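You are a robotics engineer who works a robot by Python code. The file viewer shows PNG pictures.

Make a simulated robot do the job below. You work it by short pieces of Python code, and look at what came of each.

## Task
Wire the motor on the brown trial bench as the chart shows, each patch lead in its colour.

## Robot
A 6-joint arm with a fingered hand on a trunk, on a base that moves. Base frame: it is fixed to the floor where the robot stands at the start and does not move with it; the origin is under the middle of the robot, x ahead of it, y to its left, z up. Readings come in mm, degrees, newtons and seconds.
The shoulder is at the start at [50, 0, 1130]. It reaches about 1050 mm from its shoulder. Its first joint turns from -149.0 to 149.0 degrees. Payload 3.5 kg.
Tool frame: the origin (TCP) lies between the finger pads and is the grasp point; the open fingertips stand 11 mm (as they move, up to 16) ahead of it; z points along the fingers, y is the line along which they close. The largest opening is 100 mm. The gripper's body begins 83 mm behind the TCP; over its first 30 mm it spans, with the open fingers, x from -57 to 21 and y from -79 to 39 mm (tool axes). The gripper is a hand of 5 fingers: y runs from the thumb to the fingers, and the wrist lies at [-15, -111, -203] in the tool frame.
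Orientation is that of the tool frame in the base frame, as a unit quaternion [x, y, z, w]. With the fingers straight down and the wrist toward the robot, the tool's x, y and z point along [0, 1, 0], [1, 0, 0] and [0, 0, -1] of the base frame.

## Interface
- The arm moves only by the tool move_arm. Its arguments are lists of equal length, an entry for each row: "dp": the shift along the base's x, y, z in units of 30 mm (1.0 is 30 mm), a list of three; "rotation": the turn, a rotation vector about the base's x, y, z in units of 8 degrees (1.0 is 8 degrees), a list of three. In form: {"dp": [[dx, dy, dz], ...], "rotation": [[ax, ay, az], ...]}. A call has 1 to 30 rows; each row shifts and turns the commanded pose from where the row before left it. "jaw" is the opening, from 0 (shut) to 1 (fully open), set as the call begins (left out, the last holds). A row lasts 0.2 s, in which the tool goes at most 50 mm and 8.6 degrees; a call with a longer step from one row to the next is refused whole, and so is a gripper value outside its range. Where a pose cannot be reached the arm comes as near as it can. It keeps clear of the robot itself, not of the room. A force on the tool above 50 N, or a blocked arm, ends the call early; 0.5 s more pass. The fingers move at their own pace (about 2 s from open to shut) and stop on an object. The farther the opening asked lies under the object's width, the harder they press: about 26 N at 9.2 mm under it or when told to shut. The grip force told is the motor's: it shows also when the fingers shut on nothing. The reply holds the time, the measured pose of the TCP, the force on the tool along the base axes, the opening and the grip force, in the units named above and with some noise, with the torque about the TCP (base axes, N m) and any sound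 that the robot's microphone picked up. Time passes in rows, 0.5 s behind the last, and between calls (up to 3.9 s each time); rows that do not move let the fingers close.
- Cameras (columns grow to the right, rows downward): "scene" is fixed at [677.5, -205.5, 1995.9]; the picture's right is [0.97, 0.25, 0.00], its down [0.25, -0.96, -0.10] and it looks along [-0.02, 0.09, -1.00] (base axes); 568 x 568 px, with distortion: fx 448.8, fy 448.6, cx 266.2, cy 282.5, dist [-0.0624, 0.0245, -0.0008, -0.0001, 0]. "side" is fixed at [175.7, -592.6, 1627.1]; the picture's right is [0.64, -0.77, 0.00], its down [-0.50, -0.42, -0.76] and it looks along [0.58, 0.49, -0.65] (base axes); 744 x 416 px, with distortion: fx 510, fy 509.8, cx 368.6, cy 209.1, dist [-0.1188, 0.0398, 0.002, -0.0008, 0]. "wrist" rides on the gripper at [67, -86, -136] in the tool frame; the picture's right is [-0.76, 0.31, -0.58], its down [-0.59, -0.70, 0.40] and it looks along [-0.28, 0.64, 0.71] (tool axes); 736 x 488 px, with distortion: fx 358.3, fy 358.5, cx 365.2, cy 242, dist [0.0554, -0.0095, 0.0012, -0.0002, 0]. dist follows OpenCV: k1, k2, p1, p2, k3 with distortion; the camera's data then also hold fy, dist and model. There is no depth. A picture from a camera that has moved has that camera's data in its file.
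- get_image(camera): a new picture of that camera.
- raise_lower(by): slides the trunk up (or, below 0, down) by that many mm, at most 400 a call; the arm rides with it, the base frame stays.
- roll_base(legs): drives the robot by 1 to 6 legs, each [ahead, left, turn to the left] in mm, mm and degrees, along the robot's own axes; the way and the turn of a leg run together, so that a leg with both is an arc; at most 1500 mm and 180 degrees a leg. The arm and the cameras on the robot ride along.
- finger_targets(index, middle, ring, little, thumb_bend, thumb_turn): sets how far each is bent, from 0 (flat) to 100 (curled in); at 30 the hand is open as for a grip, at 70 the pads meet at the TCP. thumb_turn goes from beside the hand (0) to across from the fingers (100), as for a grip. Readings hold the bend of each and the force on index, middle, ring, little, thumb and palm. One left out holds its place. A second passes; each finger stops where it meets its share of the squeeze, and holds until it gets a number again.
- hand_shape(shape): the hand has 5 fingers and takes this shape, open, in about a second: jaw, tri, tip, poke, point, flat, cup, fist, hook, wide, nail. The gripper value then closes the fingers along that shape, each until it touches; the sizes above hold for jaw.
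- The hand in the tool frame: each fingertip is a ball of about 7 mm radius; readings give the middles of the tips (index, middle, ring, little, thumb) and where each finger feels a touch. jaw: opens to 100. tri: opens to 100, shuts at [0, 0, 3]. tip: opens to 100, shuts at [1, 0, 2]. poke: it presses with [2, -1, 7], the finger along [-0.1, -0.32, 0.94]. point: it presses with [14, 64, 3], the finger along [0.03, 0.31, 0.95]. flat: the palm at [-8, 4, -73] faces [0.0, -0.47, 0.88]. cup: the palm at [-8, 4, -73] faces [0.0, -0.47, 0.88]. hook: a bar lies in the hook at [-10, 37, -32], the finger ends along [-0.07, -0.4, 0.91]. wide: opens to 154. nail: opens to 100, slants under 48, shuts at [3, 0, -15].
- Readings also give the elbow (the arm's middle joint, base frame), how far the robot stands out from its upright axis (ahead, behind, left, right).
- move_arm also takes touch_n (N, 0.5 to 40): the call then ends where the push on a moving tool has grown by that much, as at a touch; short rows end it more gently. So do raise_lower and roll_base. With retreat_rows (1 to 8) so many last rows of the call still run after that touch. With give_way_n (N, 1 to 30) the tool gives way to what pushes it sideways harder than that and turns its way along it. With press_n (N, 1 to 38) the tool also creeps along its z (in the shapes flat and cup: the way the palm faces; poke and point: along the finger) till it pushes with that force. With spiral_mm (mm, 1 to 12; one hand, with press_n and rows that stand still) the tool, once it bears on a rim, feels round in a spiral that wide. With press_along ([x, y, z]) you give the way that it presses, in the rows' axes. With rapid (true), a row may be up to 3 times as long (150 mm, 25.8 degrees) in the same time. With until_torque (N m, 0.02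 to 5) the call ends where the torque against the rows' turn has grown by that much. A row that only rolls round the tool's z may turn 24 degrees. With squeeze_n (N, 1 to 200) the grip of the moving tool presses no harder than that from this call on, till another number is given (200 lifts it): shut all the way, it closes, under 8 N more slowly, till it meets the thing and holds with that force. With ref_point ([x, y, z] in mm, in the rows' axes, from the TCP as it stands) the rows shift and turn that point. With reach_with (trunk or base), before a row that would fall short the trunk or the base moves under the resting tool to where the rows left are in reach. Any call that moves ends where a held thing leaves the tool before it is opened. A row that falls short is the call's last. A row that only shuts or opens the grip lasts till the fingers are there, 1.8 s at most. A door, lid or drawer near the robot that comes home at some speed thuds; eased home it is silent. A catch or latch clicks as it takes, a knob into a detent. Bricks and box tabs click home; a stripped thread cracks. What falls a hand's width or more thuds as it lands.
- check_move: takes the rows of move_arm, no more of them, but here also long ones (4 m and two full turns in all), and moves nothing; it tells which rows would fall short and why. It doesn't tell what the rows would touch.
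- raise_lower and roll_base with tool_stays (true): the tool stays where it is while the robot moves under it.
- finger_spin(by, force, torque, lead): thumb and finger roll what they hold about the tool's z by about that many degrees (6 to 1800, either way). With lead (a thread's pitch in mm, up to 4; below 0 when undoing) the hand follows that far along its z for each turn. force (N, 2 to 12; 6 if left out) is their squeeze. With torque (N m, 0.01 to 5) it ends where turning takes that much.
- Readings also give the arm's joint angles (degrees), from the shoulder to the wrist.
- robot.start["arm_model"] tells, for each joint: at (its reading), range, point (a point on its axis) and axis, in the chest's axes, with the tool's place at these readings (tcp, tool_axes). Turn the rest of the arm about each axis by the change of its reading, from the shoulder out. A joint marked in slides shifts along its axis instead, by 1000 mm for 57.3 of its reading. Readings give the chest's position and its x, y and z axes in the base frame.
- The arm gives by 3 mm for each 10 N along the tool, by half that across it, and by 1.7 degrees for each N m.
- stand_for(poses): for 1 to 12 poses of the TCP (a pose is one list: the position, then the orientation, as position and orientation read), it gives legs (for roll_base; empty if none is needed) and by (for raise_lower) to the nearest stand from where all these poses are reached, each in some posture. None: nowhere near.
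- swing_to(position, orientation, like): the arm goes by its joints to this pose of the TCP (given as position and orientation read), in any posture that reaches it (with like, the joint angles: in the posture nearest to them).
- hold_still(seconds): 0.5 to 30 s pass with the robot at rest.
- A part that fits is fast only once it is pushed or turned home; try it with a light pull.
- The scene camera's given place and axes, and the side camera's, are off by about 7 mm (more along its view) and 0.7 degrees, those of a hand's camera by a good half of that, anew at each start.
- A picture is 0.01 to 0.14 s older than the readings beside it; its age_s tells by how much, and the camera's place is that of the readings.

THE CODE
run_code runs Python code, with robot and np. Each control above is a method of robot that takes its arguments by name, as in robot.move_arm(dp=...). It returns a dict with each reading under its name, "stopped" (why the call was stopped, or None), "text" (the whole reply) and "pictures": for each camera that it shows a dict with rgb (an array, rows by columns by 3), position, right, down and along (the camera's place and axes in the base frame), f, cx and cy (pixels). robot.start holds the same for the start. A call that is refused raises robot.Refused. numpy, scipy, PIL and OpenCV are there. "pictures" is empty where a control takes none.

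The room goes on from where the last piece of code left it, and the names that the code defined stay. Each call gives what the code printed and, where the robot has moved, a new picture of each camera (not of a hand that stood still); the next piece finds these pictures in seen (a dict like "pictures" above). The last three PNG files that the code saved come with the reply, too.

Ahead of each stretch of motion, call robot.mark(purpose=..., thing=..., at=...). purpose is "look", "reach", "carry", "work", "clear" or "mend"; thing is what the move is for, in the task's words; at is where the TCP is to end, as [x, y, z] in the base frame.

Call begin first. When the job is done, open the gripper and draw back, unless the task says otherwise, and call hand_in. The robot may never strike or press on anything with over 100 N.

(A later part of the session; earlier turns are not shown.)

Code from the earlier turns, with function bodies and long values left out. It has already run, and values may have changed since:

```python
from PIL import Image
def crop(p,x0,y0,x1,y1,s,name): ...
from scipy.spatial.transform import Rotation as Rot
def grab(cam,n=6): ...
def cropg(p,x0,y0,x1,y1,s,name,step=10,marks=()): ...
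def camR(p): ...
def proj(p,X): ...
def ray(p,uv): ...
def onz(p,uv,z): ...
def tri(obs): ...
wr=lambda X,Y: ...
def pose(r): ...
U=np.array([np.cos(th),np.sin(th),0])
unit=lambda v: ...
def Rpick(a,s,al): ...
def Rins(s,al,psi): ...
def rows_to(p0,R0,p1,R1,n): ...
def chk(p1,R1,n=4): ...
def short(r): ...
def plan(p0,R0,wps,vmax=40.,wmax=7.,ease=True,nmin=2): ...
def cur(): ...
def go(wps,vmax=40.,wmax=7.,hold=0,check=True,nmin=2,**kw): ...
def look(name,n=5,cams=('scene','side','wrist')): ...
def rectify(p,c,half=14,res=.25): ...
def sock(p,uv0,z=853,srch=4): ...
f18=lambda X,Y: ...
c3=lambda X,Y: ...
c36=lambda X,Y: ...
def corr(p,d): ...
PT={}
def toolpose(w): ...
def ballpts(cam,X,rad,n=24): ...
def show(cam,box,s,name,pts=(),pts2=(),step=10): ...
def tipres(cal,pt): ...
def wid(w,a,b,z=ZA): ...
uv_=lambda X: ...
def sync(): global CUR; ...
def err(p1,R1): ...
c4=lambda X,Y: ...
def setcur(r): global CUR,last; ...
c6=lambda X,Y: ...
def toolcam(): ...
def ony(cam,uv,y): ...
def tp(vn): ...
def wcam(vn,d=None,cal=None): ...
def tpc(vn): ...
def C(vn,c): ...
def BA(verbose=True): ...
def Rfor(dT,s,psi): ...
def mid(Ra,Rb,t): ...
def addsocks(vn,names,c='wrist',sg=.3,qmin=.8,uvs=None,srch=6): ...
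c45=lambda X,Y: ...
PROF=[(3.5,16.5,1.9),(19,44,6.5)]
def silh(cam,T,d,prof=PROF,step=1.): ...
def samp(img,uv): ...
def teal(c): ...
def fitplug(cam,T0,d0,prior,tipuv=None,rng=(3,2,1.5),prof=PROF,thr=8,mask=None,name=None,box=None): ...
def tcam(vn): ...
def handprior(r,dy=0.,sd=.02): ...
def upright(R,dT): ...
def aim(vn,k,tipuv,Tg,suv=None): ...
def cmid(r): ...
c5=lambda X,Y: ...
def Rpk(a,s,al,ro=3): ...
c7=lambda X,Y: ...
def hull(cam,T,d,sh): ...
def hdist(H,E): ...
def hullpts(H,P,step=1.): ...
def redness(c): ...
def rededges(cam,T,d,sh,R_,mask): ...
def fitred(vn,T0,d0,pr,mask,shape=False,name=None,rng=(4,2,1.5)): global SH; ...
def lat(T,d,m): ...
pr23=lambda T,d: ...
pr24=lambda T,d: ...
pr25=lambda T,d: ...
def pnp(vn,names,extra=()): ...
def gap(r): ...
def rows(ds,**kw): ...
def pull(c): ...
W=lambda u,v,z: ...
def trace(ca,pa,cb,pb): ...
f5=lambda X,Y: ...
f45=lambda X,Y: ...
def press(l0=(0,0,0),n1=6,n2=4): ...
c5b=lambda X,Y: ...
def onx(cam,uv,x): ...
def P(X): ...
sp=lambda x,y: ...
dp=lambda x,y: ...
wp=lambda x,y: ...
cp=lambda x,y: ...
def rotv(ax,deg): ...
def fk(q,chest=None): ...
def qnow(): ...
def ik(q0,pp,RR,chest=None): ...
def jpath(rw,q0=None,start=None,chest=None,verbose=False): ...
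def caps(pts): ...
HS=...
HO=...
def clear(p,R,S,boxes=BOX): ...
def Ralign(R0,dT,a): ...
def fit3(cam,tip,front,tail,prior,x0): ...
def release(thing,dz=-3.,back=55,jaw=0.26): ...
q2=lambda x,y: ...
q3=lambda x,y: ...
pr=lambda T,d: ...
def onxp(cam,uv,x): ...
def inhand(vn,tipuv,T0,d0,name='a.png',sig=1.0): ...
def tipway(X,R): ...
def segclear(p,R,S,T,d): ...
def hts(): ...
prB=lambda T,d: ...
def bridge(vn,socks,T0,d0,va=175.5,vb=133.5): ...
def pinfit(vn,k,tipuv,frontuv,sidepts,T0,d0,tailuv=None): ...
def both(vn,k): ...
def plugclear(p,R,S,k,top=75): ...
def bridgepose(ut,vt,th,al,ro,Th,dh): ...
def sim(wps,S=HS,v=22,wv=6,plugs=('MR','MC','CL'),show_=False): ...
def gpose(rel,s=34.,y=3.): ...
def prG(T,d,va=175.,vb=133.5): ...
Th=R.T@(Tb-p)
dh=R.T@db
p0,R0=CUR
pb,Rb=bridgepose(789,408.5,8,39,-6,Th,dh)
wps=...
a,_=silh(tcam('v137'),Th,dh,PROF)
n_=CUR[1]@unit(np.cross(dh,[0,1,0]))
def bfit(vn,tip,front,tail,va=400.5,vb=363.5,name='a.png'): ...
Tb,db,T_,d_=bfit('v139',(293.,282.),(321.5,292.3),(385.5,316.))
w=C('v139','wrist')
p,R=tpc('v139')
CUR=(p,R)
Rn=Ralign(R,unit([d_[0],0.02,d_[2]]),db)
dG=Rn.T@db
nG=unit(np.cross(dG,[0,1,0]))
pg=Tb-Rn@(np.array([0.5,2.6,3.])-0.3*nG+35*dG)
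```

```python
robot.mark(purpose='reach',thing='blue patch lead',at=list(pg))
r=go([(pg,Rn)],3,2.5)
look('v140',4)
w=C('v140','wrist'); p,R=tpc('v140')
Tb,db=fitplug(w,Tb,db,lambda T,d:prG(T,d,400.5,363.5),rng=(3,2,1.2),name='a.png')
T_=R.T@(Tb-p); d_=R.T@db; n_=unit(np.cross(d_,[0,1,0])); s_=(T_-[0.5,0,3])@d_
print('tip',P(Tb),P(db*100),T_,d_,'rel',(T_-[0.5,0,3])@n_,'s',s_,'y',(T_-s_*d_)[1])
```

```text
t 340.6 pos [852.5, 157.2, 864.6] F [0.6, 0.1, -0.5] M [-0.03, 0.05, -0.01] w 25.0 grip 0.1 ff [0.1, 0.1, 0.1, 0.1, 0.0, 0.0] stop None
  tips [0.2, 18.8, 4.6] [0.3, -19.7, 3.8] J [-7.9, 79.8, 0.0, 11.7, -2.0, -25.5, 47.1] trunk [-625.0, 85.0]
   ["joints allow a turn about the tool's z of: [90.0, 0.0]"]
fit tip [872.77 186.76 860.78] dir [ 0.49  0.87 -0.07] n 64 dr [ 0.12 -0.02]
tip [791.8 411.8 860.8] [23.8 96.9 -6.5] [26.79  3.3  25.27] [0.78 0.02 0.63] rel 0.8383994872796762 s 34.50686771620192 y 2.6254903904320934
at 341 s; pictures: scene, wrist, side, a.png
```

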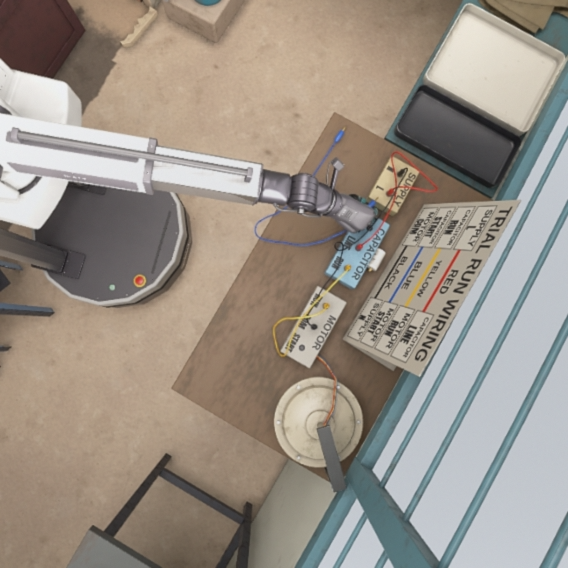

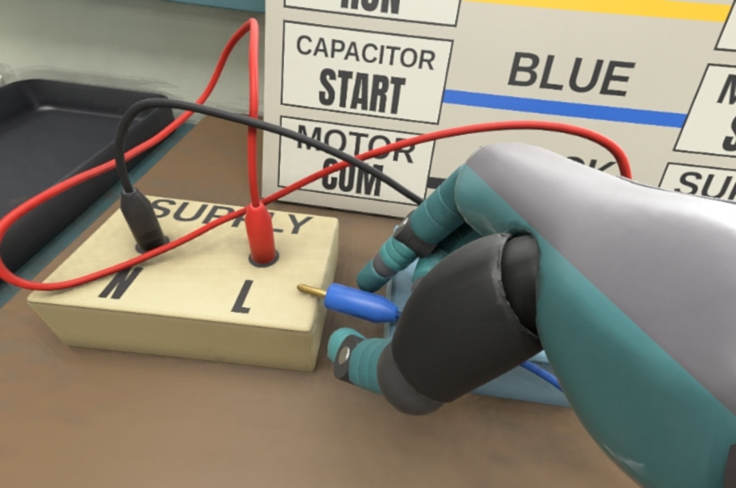

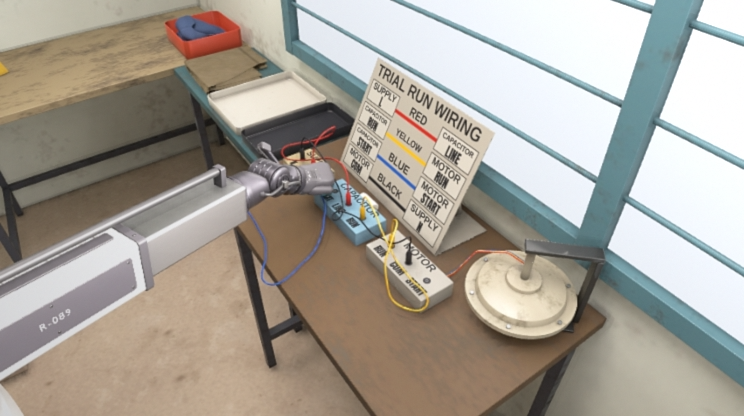

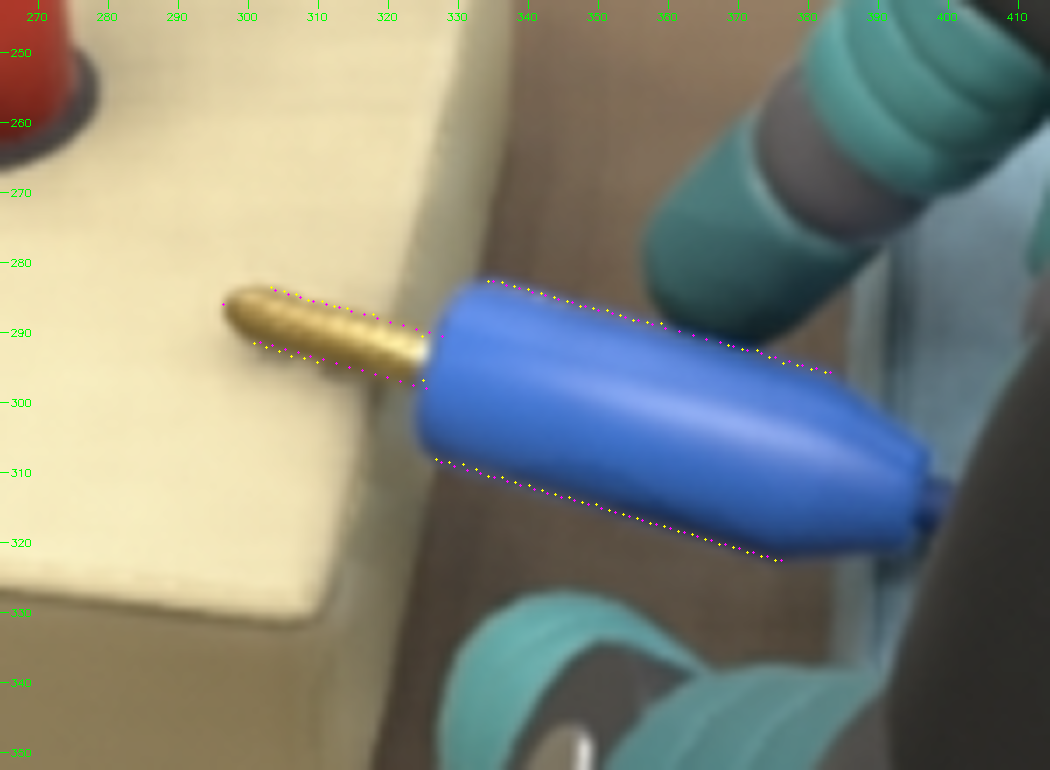

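```python
import inspect
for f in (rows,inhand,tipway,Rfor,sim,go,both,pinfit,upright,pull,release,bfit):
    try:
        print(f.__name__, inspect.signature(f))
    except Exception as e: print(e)
robot.mark(purpose="reach",thing="blue patch lead plug",at=[852.5,157.2,864.0])
r=rows([R@n_*1.2]+[[0,0,0]]*4,jaw=0,squeeze_n=24)
print(r['text'] if isinstance(r,dict) else r)
```

```text
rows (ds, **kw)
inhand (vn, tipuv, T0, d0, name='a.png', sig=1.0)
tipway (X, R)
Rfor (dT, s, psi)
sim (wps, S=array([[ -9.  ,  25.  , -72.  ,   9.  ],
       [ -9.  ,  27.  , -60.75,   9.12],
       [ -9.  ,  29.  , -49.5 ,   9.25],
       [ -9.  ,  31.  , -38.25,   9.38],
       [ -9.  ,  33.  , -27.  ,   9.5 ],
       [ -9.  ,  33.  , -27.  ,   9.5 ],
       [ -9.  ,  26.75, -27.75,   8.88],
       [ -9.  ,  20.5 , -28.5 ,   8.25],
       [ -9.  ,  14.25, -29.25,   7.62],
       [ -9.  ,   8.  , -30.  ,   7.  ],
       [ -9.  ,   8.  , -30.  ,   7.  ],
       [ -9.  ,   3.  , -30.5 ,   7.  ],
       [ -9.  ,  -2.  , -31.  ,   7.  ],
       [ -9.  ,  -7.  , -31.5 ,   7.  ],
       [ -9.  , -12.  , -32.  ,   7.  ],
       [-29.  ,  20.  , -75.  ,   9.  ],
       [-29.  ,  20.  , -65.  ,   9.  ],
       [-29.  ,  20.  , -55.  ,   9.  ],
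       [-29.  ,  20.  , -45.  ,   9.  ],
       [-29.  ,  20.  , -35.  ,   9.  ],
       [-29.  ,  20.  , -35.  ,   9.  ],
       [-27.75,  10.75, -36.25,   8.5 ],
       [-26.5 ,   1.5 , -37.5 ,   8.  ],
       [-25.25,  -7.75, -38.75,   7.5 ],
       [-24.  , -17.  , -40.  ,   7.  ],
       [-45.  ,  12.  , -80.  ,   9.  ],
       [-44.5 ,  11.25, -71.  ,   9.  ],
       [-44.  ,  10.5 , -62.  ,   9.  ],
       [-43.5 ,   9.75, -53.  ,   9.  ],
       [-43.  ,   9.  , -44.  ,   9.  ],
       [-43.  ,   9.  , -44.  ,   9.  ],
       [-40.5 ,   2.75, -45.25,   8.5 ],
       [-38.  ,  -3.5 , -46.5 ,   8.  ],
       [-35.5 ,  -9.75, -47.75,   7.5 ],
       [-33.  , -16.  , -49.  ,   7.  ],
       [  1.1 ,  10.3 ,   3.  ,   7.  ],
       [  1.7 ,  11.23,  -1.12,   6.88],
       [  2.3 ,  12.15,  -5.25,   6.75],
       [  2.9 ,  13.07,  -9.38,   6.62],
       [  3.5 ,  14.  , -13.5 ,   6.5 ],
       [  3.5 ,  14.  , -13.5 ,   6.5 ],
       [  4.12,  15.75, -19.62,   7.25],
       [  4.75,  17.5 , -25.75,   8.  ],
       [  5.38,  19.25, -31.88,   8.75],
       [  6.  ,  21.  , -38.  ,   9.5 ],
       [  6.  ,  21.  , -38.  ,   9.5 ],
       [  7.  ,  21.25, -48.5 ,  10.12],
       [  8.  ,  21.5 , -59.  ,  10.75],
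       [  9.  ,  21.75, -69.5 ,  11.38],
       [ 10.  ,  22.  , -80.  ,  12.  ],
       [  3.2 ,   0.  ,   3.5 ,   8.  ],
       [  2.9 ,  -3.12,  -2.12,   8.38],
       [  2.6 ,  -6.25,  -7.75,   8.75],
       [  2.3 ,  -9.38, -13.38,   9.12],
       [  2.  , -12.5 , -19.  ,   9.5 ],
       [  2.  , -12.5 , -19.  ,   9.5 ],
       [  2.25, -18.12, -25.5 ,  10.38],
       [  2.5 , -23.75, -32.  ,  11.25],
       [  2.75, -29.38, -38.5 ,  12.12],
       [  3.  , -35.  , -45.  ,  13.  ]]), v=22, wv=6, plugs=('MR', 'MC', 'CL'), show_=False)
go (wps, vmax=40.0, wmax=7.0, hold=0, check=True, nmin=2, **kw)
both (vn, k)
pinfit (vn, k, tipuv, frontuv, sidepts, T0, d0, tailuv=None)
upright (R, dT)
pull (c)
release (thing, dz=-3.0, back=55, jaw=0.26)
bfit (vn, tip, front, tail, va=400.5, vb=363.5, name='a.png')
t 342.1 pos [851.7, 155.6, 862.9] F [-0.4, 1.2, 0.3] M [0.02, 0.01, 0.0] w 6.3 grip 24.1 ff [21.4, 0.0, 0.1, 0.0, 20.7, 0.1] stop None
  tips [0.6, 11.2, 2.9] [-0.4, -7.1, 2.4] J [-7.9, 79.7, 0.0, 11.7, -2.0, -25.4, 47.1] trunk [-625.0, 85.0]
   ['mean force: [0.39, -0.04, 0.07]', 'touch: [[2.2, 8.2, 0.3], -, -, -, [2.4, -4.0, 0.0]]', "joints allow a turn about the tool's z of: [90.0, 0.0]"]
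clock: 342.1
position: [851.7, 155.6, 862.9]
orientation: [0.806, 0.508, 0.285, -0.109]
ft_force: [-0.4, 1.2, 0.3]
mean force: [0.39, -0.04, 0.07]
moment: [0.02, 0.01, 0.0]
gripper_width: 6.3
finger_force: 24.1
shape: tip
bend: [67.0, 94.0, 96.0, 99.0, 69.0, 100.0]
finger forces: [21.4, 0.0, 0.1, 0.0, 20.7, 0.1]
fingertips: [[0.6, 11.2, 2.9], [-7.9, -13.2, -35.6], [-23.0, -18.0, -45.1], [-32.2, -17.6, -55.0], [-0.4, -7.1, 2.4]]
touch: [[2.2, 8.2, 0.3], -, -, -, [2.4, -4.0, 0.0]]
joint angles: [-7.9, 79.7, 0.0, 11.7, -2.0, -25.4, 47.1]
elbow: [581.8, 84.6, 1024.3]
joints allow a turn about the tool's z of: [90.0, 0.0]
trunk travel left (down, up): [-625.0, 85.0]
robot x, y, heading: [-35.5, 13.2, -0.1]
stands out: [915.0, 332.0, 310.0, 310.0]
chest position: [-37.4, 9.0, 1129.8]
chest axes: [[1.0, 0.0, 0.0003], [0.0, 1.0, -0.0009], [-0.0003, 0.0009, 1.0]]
at 342 s; pictures: scene, wrist, side
```

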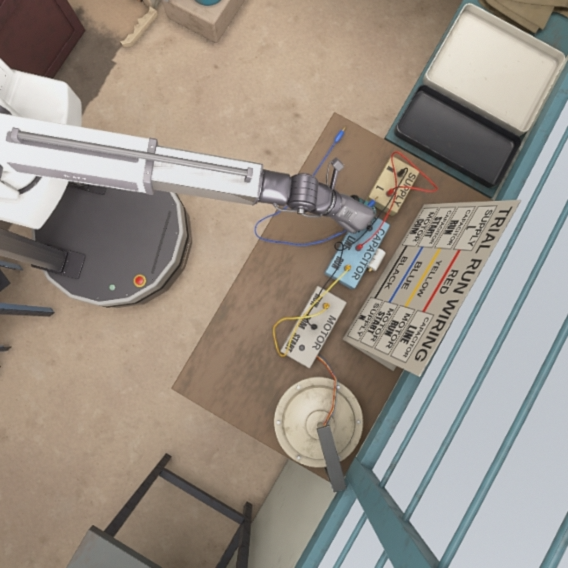

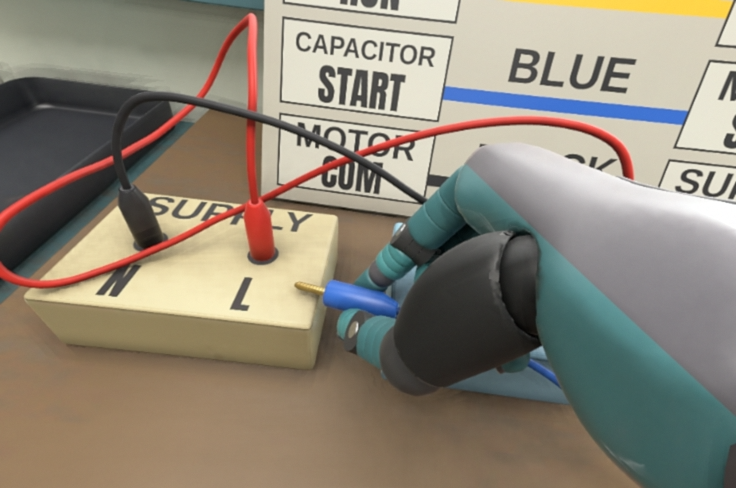

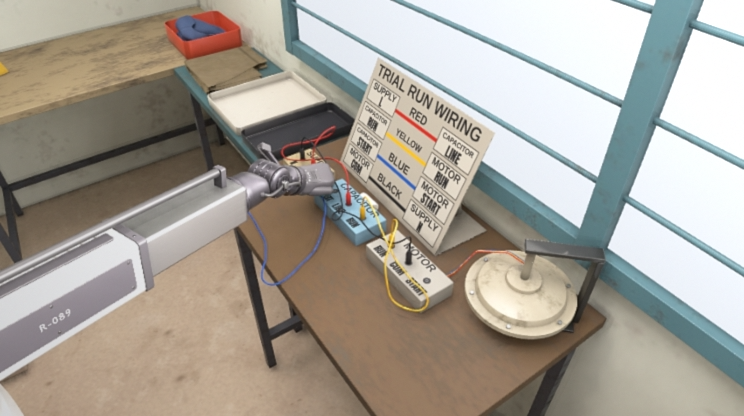

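```python
import traceback
w=look('wrist') if False else None
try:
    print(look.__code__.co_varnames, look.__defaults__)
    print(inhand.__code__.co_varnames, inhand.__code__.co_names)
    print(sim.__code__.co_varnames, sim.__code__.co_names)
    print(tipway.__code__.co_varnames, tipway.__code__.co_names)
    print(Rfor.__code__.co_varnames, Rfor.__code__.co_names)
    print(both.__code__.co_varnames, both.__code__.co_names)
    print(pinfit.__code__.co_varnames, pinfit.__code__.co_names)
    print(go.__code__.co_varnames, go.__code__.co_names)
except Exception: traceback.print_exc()
print(T_,d_,n_)
```

```text
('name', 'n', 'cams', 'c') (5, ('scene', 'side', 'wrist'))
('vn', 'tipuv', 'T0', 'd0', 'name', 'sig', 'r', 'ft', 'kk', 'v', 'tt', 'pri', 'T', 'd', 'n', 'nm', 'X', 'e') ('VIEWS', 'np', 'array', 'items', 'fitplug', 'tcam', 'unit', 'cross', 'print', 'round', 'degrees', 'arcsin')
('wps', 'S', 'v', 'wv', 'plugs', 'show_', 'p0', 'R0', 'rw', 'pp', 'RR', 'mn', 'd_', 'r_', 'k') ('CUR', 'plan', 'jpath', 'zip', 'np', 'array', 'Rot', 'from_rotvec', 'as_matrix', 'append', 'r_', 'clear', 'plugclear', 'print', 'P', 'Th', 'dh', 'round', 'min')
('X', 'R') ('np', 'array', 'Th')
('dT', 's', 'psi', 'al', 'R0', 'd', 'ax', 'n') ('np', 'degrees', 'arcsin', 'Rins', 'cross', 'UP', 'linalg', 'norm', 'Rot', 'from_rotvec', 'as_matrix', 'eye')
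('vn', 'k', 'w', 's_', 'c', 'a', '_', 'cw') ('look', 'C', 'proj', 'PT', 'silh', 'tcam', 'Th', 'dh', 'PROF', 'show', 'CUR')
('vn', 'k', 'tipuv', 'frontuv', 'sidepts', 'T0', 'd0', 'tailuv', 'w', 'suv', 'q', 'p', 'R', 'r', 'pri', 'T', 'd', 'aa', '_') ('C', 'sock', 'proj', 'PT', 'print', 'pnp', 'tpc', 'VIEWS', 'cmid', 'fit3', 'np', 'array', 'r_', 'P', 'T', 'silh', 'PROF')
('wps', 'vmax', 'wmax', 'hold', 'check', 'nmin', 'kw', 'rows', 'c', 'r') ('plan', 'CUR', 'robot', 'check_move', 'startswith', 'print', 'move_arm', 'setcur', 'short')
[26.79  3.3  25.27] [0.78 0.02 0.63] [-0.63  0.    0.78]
at 342 s; pictures: none, as the robot has not moved
```

```python
_=look('v141')
Th,dh=inhand('v141',(295,285),T_-1.2*n_,d_)
print(Th,dh)
```

```text
fit tip [28.3   2.47 23.04] dir [0.76 0.01 0.65] n 32 dr [ 0.04 -0.05]
index tip s 34.1 y 9.1 out 2.8
thumb tip s 35.3 y -9.2 out 3.0
index touch s 34.6 y 6.1 out -0.2
thumb touch s 34.7 y -6.1 out -0.6
alpha 40.66507278885025
[28.3   2.47 23.04] [0.76 0.01 0.65]
at 343 s; pictures: a.png
```

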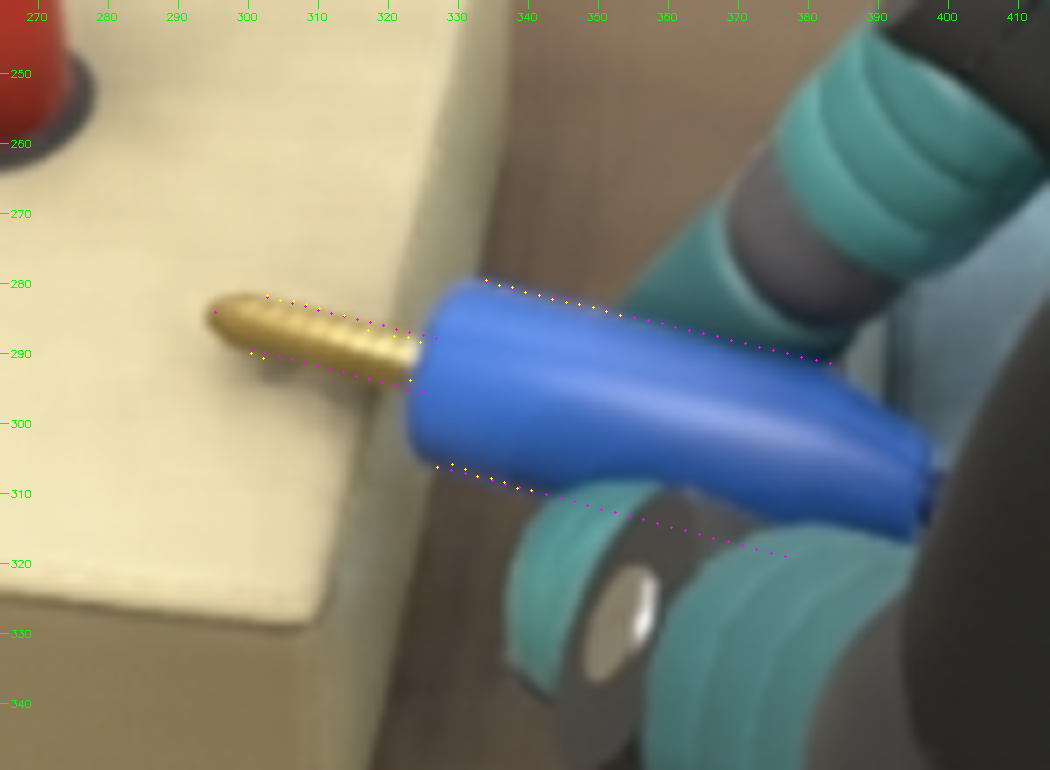

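```python
for i in range(3):
    r=robot.hold_still(seconds=2)
    print(r['clock'], r['touch'], r['fingertips'][0], r['fingertips'][4], r['finger forces'] if 'finger forces' in r else [k for k in r.keys()], r.get('ft_force'))
_=look('v142')
Th,dh=inhand('v142',(295,285),Th,dh)
```

```text
344.6 [[1.5, 8.5, -0.2], None, None, None, [1.0, -3.6, 0.5]] [0.6, 11.2, 2.9] [0.0, -9.1, 3.3] [23.9, 0.0, 0.0, 0.0, 22.4, 0.0] [-0.4, 0.7, -0.3]
346.6 [[1.7, 8.0, -1.0], None, None, None, [0.9, -4.1, 1.0]] [0.6, 11.2, 2.9] [0.0, -9.1, 3.3] [23.8, 0.1, 0.0, 0.0, 22.4, 0.1] [0.4, 0.4, -0.1]
348.6 [[2.0, 7.8, 0.2], None, None, None, [1.6, -3.8, 1.2]] [0.6, 11.2, 2.9] [0.0, -9.1, 3.3] [23.7, 0.0, 0.0, 0.1, 22.4, 0.0] [-0.4, 0.4, -0.5]
fit tip [28.46  2.17 22.42] dir [0.77 0.   0.64] n 31 dr [ 0.05 -0.06]
index tip s 33.9 y 9.1 out 2.7
thumb tip s 35.0 y -9.2 out 3.0
index touch s 34.3 y 6.1 out -0.3
thumb touch s 34.4 y -6.1 out -0.6
alpha 39.6202196734014
at 349 s; pictures: scene, wrist, side, a.png
```

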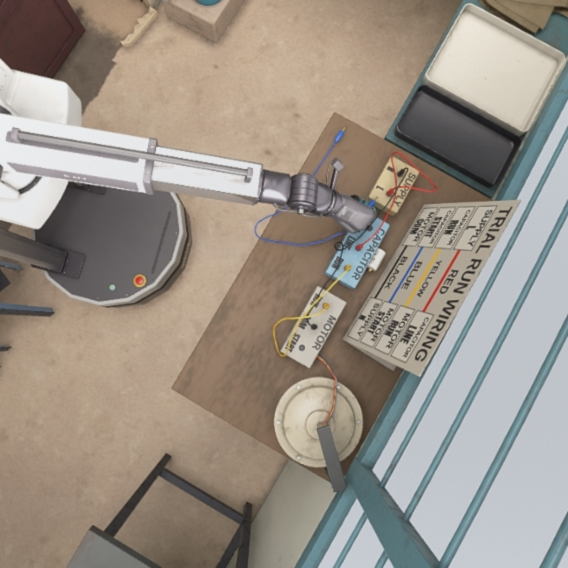

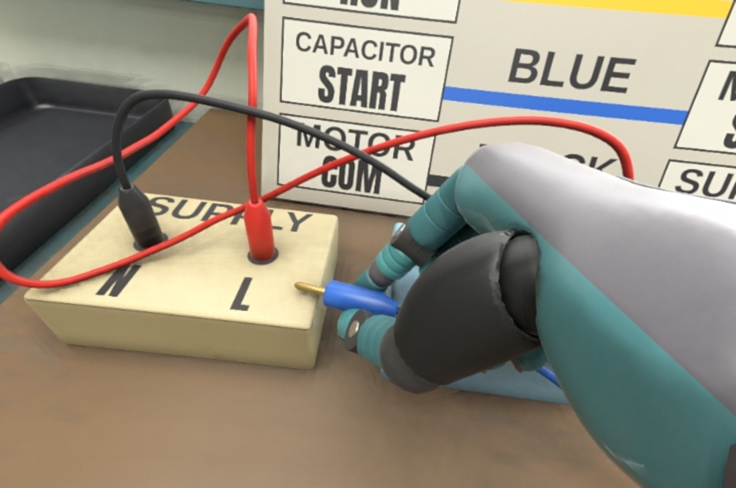

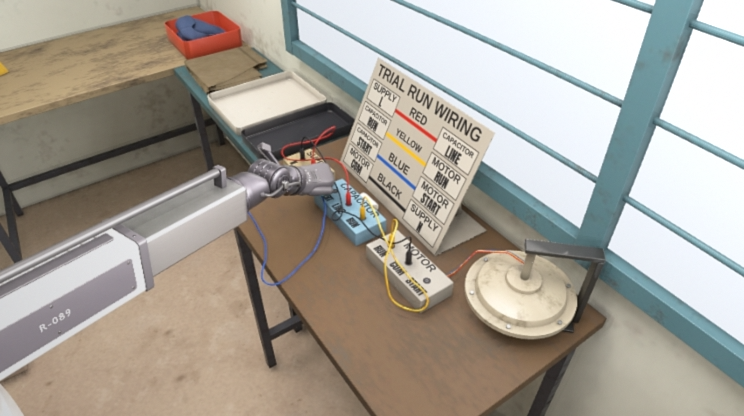

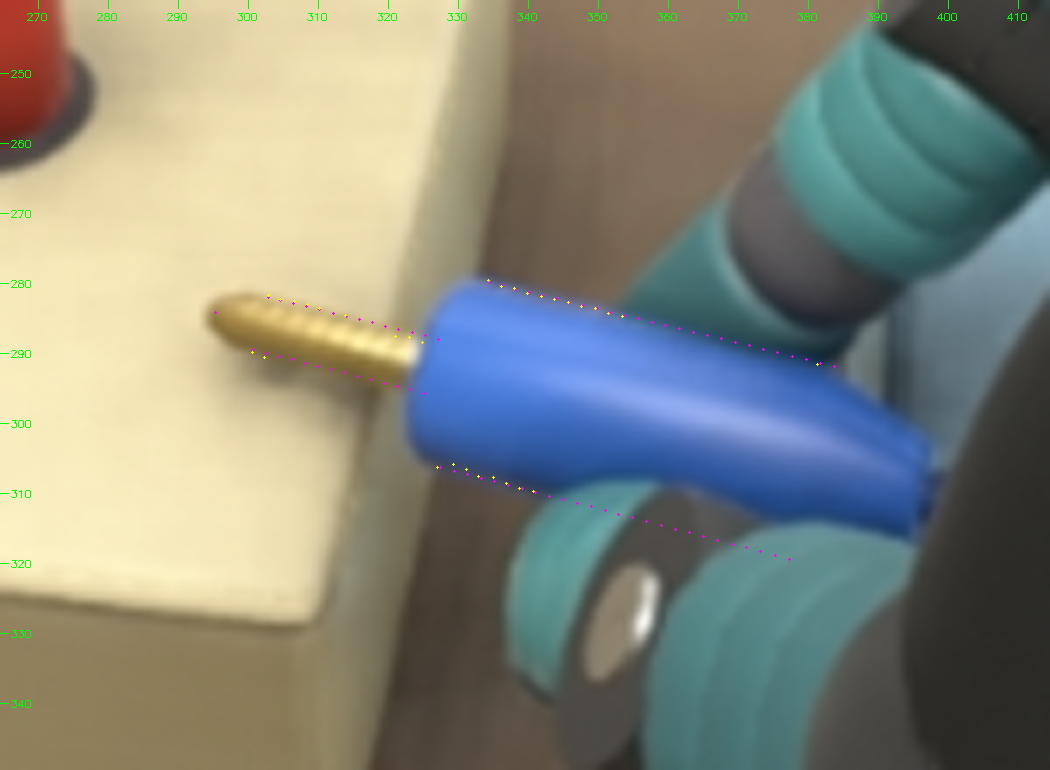

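```python
cs=C('v142','scene'); cd=C('v142','side')
show(cs,(250,230,370,380),7,'a.png',pts=[proj(cs,PT['MS'])])
show(cd,(340,190,480,325),7,'b.png',pts=[proj(cd,PT['MS'])])
```

```text
at 349 s; pictures: a.png, b.png
```

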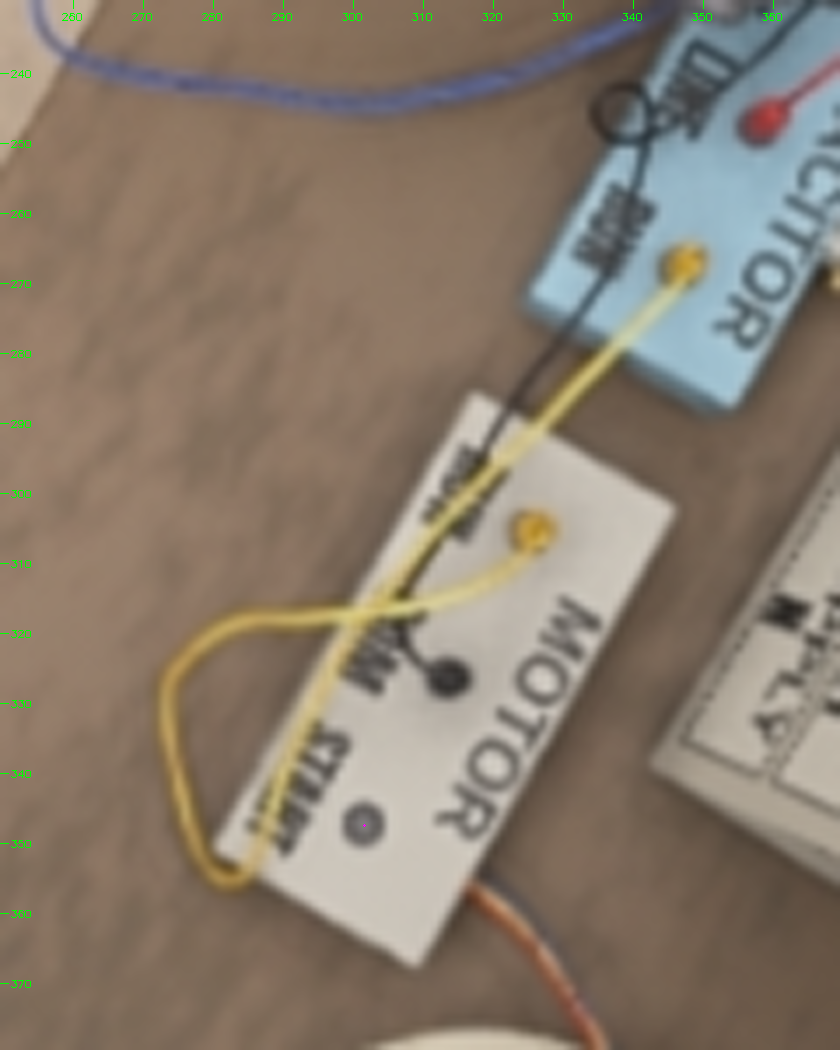

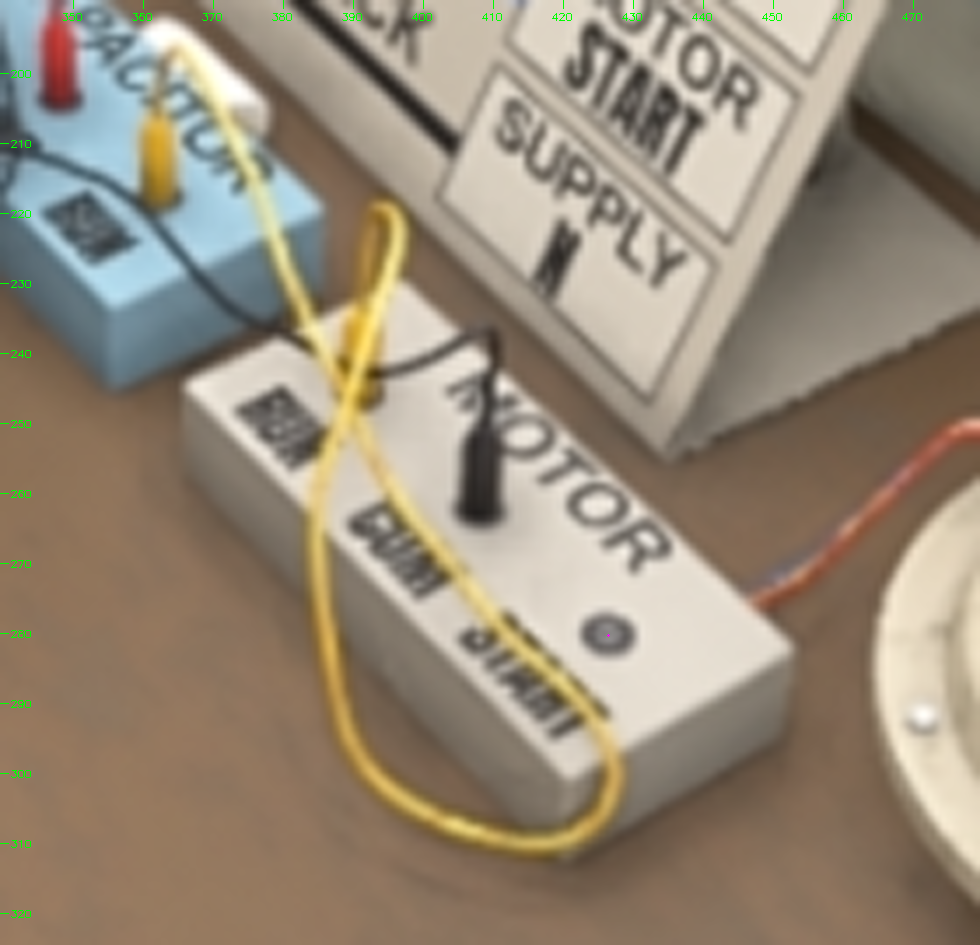

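```python
def dens(pl,n=12):
    pl=np.array(pl,float); out=[]
    for a,b in zip(pl[:-1],pl[1:]):
        for t in np.linspace(0,1,n,endpoint=False): out.append(a+(b-a)*t)
    return np.array(out+[pl[-1]])
ys=[(325,309),(319,313),(310,316),(300,317),(285,318),(277,323),(273.5,329),(274.5,340),(277,350),(282,355),(286,353),(290,342),(298,323),(308,310),(318,298),(335,281),(345,270)]
yd=dens([(393,232),(393,220),(396,220),(396,228),(392,242),(386,257),(385,268),(386,282),(390,297),(396,304),(406,308),(417,311),(424,308),(428,300),(424,292),(412,281),(400,266),(391,249),(382,231),(375,213),(368,199),(365,197)])
def raydist(c1,u1,c2,u2):
    o1=np.array(c1['position']);o2=np.array(c2['position'])
    X=tri([(c1,u1),(c2,u2)])
    X=X[0] if isinstance(X,tuple) else X
    return X, np.linalg.norm(proj(c1,X)-u1)+np.linalg.norm(proj(c2,X)-u2)
import io,contextlib
for u in ys:
    with contextlib.redirect_stdout(io.StringIO()):
        res=[raydist(cs,np.array(u,float),cd,v) for v in yd]
    e=np.array([x[1] for x in res])
    idx=[i for i in range(1,len(e)-1) if e[i]<=e[i-1] and e[i]<=e[i+1] and e[i]<1.5]
    print(u,[(i//12,np.round(P(res[i][0])).astype(int).tolist()) for i in idx])
```

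```text
(325, 309) [(1, [805, 83, 947]), (3, [808, 86, 911]), (8, [833, 112, 648]), (16, [816, 94, 832])]
(319, 313) [(3, [798, 69, 939]), (8, [822, 90, 668]), (16, [807, 76, 839])]
(310, 316) [(2, [780, 49, 984]), (3, [782, 51, 958]), (8, [800, 67, 711]), (16, [788, 56, 876])]
(300, 317) [(1, [761, 34, 1004]), (4, [764, 38, 943]), (8, [774, 48, 762]), (16, [766, 39, 919])]
(285, 318) [(5, [736, 20, 914]), (6, [736, 20, 896]), (17, [734, 17, 985])]
(277, 323) [(4, [724, -1, 968]), (7, [726, 0, 880]), (17, [724, -2, 994])]
(273.5, 329) [(1, [723, -17, 1060]), (3, [724, -17, 1017]), (8, [726, -17, 854]), (16, [724, -17, 984])]
(274.5, 340) [(9, [743, -40, 839]), (15, [740, -38, 937])]
(277, 350) [(11, [761, -58, 836]), (14, [757, -56, 907])]
(282, 355) [(12, [777, -62, 853]), (13, [776, -62, 869])]
(286, 353) [(12, [784, -54, 835]), (13, [783, -53, 860])]
(290, 342) [(10, [782, -24, 787]), (14, [777, -24, 872])]
(298, 323) [(9, [778, 31, 754]), (16, [769, 26, 900])]
(308, 310) [(4, [776, 66, 882]), (7, [783, 74, 774]), (17, [774, 64, 915])]
(318, 298) [(18, [780, 99, 930])]
(335, 281) [(19, [794, 152, 944])]
(345, 270) []
at 349 s; pictures: none, as the robot has not moved
```

```python
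YL=np.array([W(*q) for q in dens([(810,99,900),(805,83,947),(782,51,958),(764,38,943),(736,20,914),(726,0,880),(726,-17,854),(743,-40,839),(761,-58,836),(777,-62,853),(783,-53,860),(777,-24,872),(769,26,900),(774,64,915),(780,99,930),(794,152,944),(808,200,935)],6)])
BLk=np.array([W(*q) for q in dens([(810,39,895),(805,42,925),(785,55,925),(775,100,900),(775,200,880),(770,240,880),(802,329,902)],6)])
print(HS.shape, HO.shape)
def leadclear(p,R,L,S=HS):
    X=p+S[:,:3]@R.T
    D=np.linalg.norm(X[:,None]-L[None],axis=2)-S[:,3:4]-2
    return D.min()
for psi in (20,35,50,60,70,80,90,100,110):
    R1=Rfor(dh,1,psi)
    p=tipway(PT['MS']+[0,0,-17.8],R1)
    wr=p+R1@np.array([-15,-111,-203.])
    cam=p+R1@np.array([67,-86,-136.])
    print(psi,'zh',np.round(P(R1[:,2]),2),'wrist',np.round(P(wr)),'cam',np.round(P(cam)),'yl',round(leadclear(p,R1,YL),1),round(leadclear(p,R1,YL,HO),1),'blk',round(leadclear(p,R1,BLk),1), 'plug',plugclear(p,R1,HO,('MC',)) if plugclear.__code__.co_argcount>=4 else None)
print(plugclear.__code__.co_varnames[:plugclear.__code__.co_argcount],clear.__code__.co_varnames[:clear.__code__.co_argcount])
```

```text
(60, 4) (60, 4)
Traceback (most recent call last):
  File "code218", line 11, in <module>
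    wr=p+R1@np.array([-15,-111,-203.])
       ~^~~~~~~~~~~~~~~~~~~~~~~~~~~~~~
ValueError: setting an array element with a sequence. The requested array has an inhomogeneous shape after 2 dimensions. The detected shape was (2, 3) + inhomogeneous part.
at 349 s; pictures: none, as the robot has not moved
```

```python
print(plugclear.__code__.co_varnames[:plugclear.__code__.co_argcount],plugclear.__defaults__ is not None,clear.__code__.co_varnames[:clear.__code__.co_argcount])
for psi in (20,35,50,60,70,80,90,100,110):
    R1=Rfor(dh,1,psi)
    p,_=tipway(PT['MS']+[0,0,-17.8],R1)
    wr=p+R1@np.array([-15,-111,-203.])
    cam=p+R1@np.array([67,-86,-136.])
    print(psi,'zh',np.round(P(R1[:,2]),2),'wrist',np.round(P(wr)),'cam',np.round(P(cam)),'yl',round(leadclear(p,R1,YL),1),round(leadclear(p,R1,YL,HO),1),'blk',round(leadclear(p,R1,BLk),1))
```

```text
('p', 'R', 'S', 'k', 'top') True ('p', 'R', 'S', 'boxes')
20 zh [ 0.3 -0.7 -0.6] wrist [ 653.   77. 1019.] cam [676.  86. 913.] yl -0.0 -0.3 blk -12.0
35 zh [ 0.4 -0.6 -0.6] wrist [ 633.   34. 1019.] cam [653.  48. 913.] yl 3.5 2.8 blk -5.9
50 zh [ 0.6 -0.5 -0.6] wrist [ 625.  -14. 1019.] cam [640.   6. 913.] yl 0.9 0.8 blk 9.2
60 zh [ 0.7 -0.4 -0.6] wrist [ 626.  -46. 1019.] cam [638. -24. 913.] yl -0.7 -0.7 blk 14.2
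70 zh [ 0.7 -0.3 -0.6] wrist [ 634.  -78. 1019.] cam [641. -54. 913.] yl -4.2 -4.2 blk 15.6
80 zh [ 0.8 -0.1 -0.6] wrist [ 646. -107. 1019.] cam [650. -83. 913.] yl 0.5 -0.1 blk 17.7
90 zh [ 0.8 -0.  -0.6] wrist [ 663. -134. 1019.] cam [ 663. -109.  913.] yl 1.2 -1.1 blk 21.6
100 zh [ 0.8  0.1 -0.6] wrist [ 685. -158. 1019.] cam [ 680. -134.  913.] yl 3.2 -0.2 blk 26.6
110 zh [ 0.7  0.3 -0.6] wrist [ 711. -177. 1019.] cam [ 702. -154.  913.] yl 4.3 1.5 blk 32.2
at 349 s; pictures: none, as the robot has not moved
```

```python
def losgap(cam,X,L):
    v=X-cam; n=np.linalg.norm(v); v=v/n
    t=(L-cam)@v; m=(t>0)&(t<n)
    D=(L-cam-np.outer(t,v))[m]; dd=np.linalg.norm(D,axis=1); i=dd.argmin()
    return round(dd[i]*np.sign(D[i,2]),1)
YLd=dens(YL,3)
sidepos=np.array(cd['position'])
def handlos(p,R,cam,X,S=HS):
    Q=p+S[:,:3]@R.T
    v=X-cam; n=np.linalg.norm(v); v=v/n
    t=(Q-cam)@v
    return round((np.linalg.norm(Q-cam-np.outer(t,v),axis=1)-S[:,3]).min(),1)
for psi in (40,45,50,55,60,65,70,75,80,85,90):
    R1=Rfor(dh,1,psi); o=[]
    for h in (14,3.2):
        p,_=tipway(PT['MS']+[0,0,h],R1)
        cam=p+R1@np.array([67,-86,-136.])
        o+=[losgap(cam,PT['MS'],YLd),losgap(cam,PT['MS']+[0,0,h],YLd),handlos(p,R1,sidepos,PT['MS']+[0,0,h])]
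    print(psi,o)
```

```text
40 [np.float64(2.0), np.float64(-7.5), np.float64(11.7), np.float64(-3.1), np.float64(1.8), np.float64(11.6)]
45 [np.float64(1.0), np.float64(-8.6), np.float64(11.9), np.float64(3.1), np.float64(0.8), np.float64(11.7)]
50 [np.float64(0.4), np.float64(-9.6), np.float64(11.7), np.float64(2.1), np.float64(-0.4), np.float64(11.5)]
55 [np.float64(-1.1), np.float64(-10.7), np.float64(11.6), np.float64(1.1), np.float64(-1.5), np.float64(11.4)]
60 [np.float64(-2.2), np.float64(-11.8), np.float64(11.2), np.float64(-0.7), np.float64(-2.7), np.float64(10.9)]
65 [np.float64(-3.4), np.float64(-12.8), np.float64(9.1), np.float64(-1.7), np.float64(-4.0), np.float64(8.8)]
70 [np.float64(-4.3), np.float64(-13.9), np.float64(5.8), np.float64(-2.7), np.float64(-4.8), np.float64(5.5)]
75 [np.float64(-5.2), np.float64(-15.0), np.float64(1.6), np.float64(-3.5), np.float64(-5.8), np.float64(1.3)]
80 [np.float64(-6.2), np.float64(-15.9), np.float64(-2.7), np.float64(-4.7), np.float64(-6.8), np.float64(-2.9)]
85 [np.float64(-7.3), np.float64(-16.9), np.float64(-6.5), np.float64(-5.7), np.float64(-7.9), np.float64(-6.9)]
90 [np.float64(-8.4), np.float64(-17.9), np.float64(-8.4), np.float64(-6.9), np.float64(-9.1), np.float64(-8.9)]
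at 349 s; pictures: none, as the robot has not moved
```

```python
p0,R0=CUR
R1=Rfor(dh,1,68)
print('tip now',np.round(P(p0+R0@Th),1),'turn',np.degrees(Rot.from_matrix(R1@R0.T).magnitude()))
Ra=mid(R0,R1,0.18); Rb=mid(R0,R1,0.55); Rc=mid(R0,R1,0.9)
wps=[(p0-6*U+[0,0,10],R0),
     (p0-28*U+[0,0,26],mid(R0,R1,0.05)),
     tipway(W(738,365,896),mid(R0,R1,0.3)),
     tipway(W(715,270,900),mid(R0,R1,0.65)),
     tipway(W(700,140,925),mid(R0,R1,0.95)),
     tipway(W(705,30,950),R1),
     tipway(W(750,-20,940),R1),
     tipway(W(800,-21,905),R1),
     tipway(PT['MS']+[0,0,14],R1)]
sim(wps,v=26,wv=6,plugs=('MR','MC','CL','CR','SL'))
rw=plan(CUR[0],CUR[1],wps,26,6) if False else None
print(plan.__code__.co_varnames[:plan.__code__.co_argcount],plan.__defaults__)
```

```text
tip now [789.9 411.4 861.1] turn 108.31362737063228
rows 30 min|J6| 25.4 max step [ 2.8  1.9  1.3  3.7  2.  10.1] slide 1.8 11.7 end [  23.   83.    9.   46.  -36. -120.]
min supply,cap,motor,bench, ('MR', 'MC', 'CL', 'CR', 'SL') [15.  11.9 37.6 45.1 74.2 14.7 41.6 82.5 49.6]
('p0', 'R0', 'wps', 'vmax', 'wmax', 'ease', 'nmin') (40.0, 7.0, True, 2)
at 349 s; pictures: none, as the robot has not moved
```

```python
def leadsim(wps,v,wv,leads,S=HS):
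    p,R=CUR[0].copy(),CUR[1].copy()
    rw=plan(p,R,wps,v,wv)
    dp,ro=(rw['dp'],rw['rotation']) if isinstance(rw,dict) else (rw[0],rw[1])
    for i,(d,r_) in enumerate(zip(dp,ro)):
        p=p+np.array(d)*30; R=Rot.from_rotvec(np.radians(np.array(r_)*8)).as_matrix()@R
        PL=np.array([np.r_[Th-s*dh,(2 if s<17 else 6.4)] for s in range(0,54,6)])
        print(i,np.round(P(p+R@Th)).astype(int),round(np.linalg.norm(d)*30,1),round(np.linalg.norm(r_)*8,1),[ (round(leadclear(p,R,L,S)),round(leadclear(p,R,L,PL))) for L in leads])
leadsim(wps,26,6,[YL,BLk])
```

```text
0 [783 411 872] 12.6 0.2 [(95, 170), (4, 45)]
1 [761 412 885] 25.8 5.0 [(105, 171), (22, 54)]
2 [752 407 890] 11.4 5.8 [(107, 167), (30, 56)]
3 [746 398 892] 11.0 5.8 [(105, 160), (35, 56)]
4 [743 386 894] 12.0 5.8 [(102, 150), (39, 54)]
5 [740 373 895] 12.5 5.8 [(98, 139), (43, 53)]
6 [737 361 896] 12.0 5.8 [(93, 131), (47, 54)]
7 [732 349 897] 11.8 5.8 [(90, 123), (48, 55)]
8 [729 336 897] 12.1 5.8 [(88, 116), (49, 57)]
9 [725 322 897] 12.6 5.8 [(86, 109), (51, 57)]
10 [722 307 898] 13.4 5.8 [(86, 102), (53, 58)]
11 [719 290 898] 14.4 5.8 [(86, 96), (55, 57)]
12 [716 273 900] 15.6 5.8 [(87, 91), (57, 58)]
13 [712 254 902] 17.5 5.8 [(86, 88), (62, 59)]
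14 [709 232 906] 20.1 5.8 [(83, 87), (69, 63)]
15 [705 209 910] 21.9 5.8 [(82, 86), (78, 71)]
16 [702 184 916] 23.0 5.8 [(79, 84), (82, 76)]
17 [700 159 921] 23.4 5.8 [(77, 82), (85, 77)]
18 [700 134 927] 23.3 4.6 [(76, 78), (87, 78)]
19 [699 109 934] 25.3 1.2 [(76, 76), (88, 80)]
20 [699  83 941] 26.7 1.2 [(72, 71), (89, 82)]
21 [700  57 947] 26.2 1.2 [(63, 56), (88, 83)]
22 [704  32 950] 24.3 1.2 [(58, 45), (88, 83)]
23 [716   9 949] 25.9 0.1 [(52, 37), (85, 82)]
24 [735 -11 944] 28.4 0.0 [(50, 39), (82, 81)]
25 [754 -21 938] 21.8 0.0 [(50, 46), (77, 78)]
26 [777 -22 926] 26.3 0.0 [(37, 42), (62, 64)]
27 [798 -21 909] 27.0 0.0 [(25, 34), (42, 55)]
28 [807 -21 887] 23.8 0.0 [(13, 29), (25, 53)]
29 [809 -21 874] 13.6 0.0 [(5, 28), (19, 52)]
at 349 s; pictures: none, as the robot has not moved
```

```python
robot.mark(purpose="carry",thing="blue patch lead plug to MOTOR START",at=[float(x) for x in np.round(wps[-1][0])])
r=go(wps,vmax=26,wmax=6)
both('v143','MS')
```

```text
t 355.0 pos [774.0, -238.3, 910.3] F [0.1, 0.3, 0.8] M [-0.01, 0.01, -0.01] w 12.3 grip 11.5 ff [9.2, 0.1, 0.0, 0.0, 9.4, 0.0] stop None
  tips [2.6, 11.0, 2.4] [-2.1, -8.1, 3.0] J [22.9, 83.0, 0.0, 8.8, 45.1, -36.5, -119.0] trunk [-625.0, 85.0]
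   ['touch: [[2.9, 7.3, -1.5], -, -, -, [1.2, -4.1, 0.2]]', "joints allow a turn about the tool's z of: [40.0, -120.0]"]
at 355 s; pictures: scene, wrist, side, a.png, b.png
```

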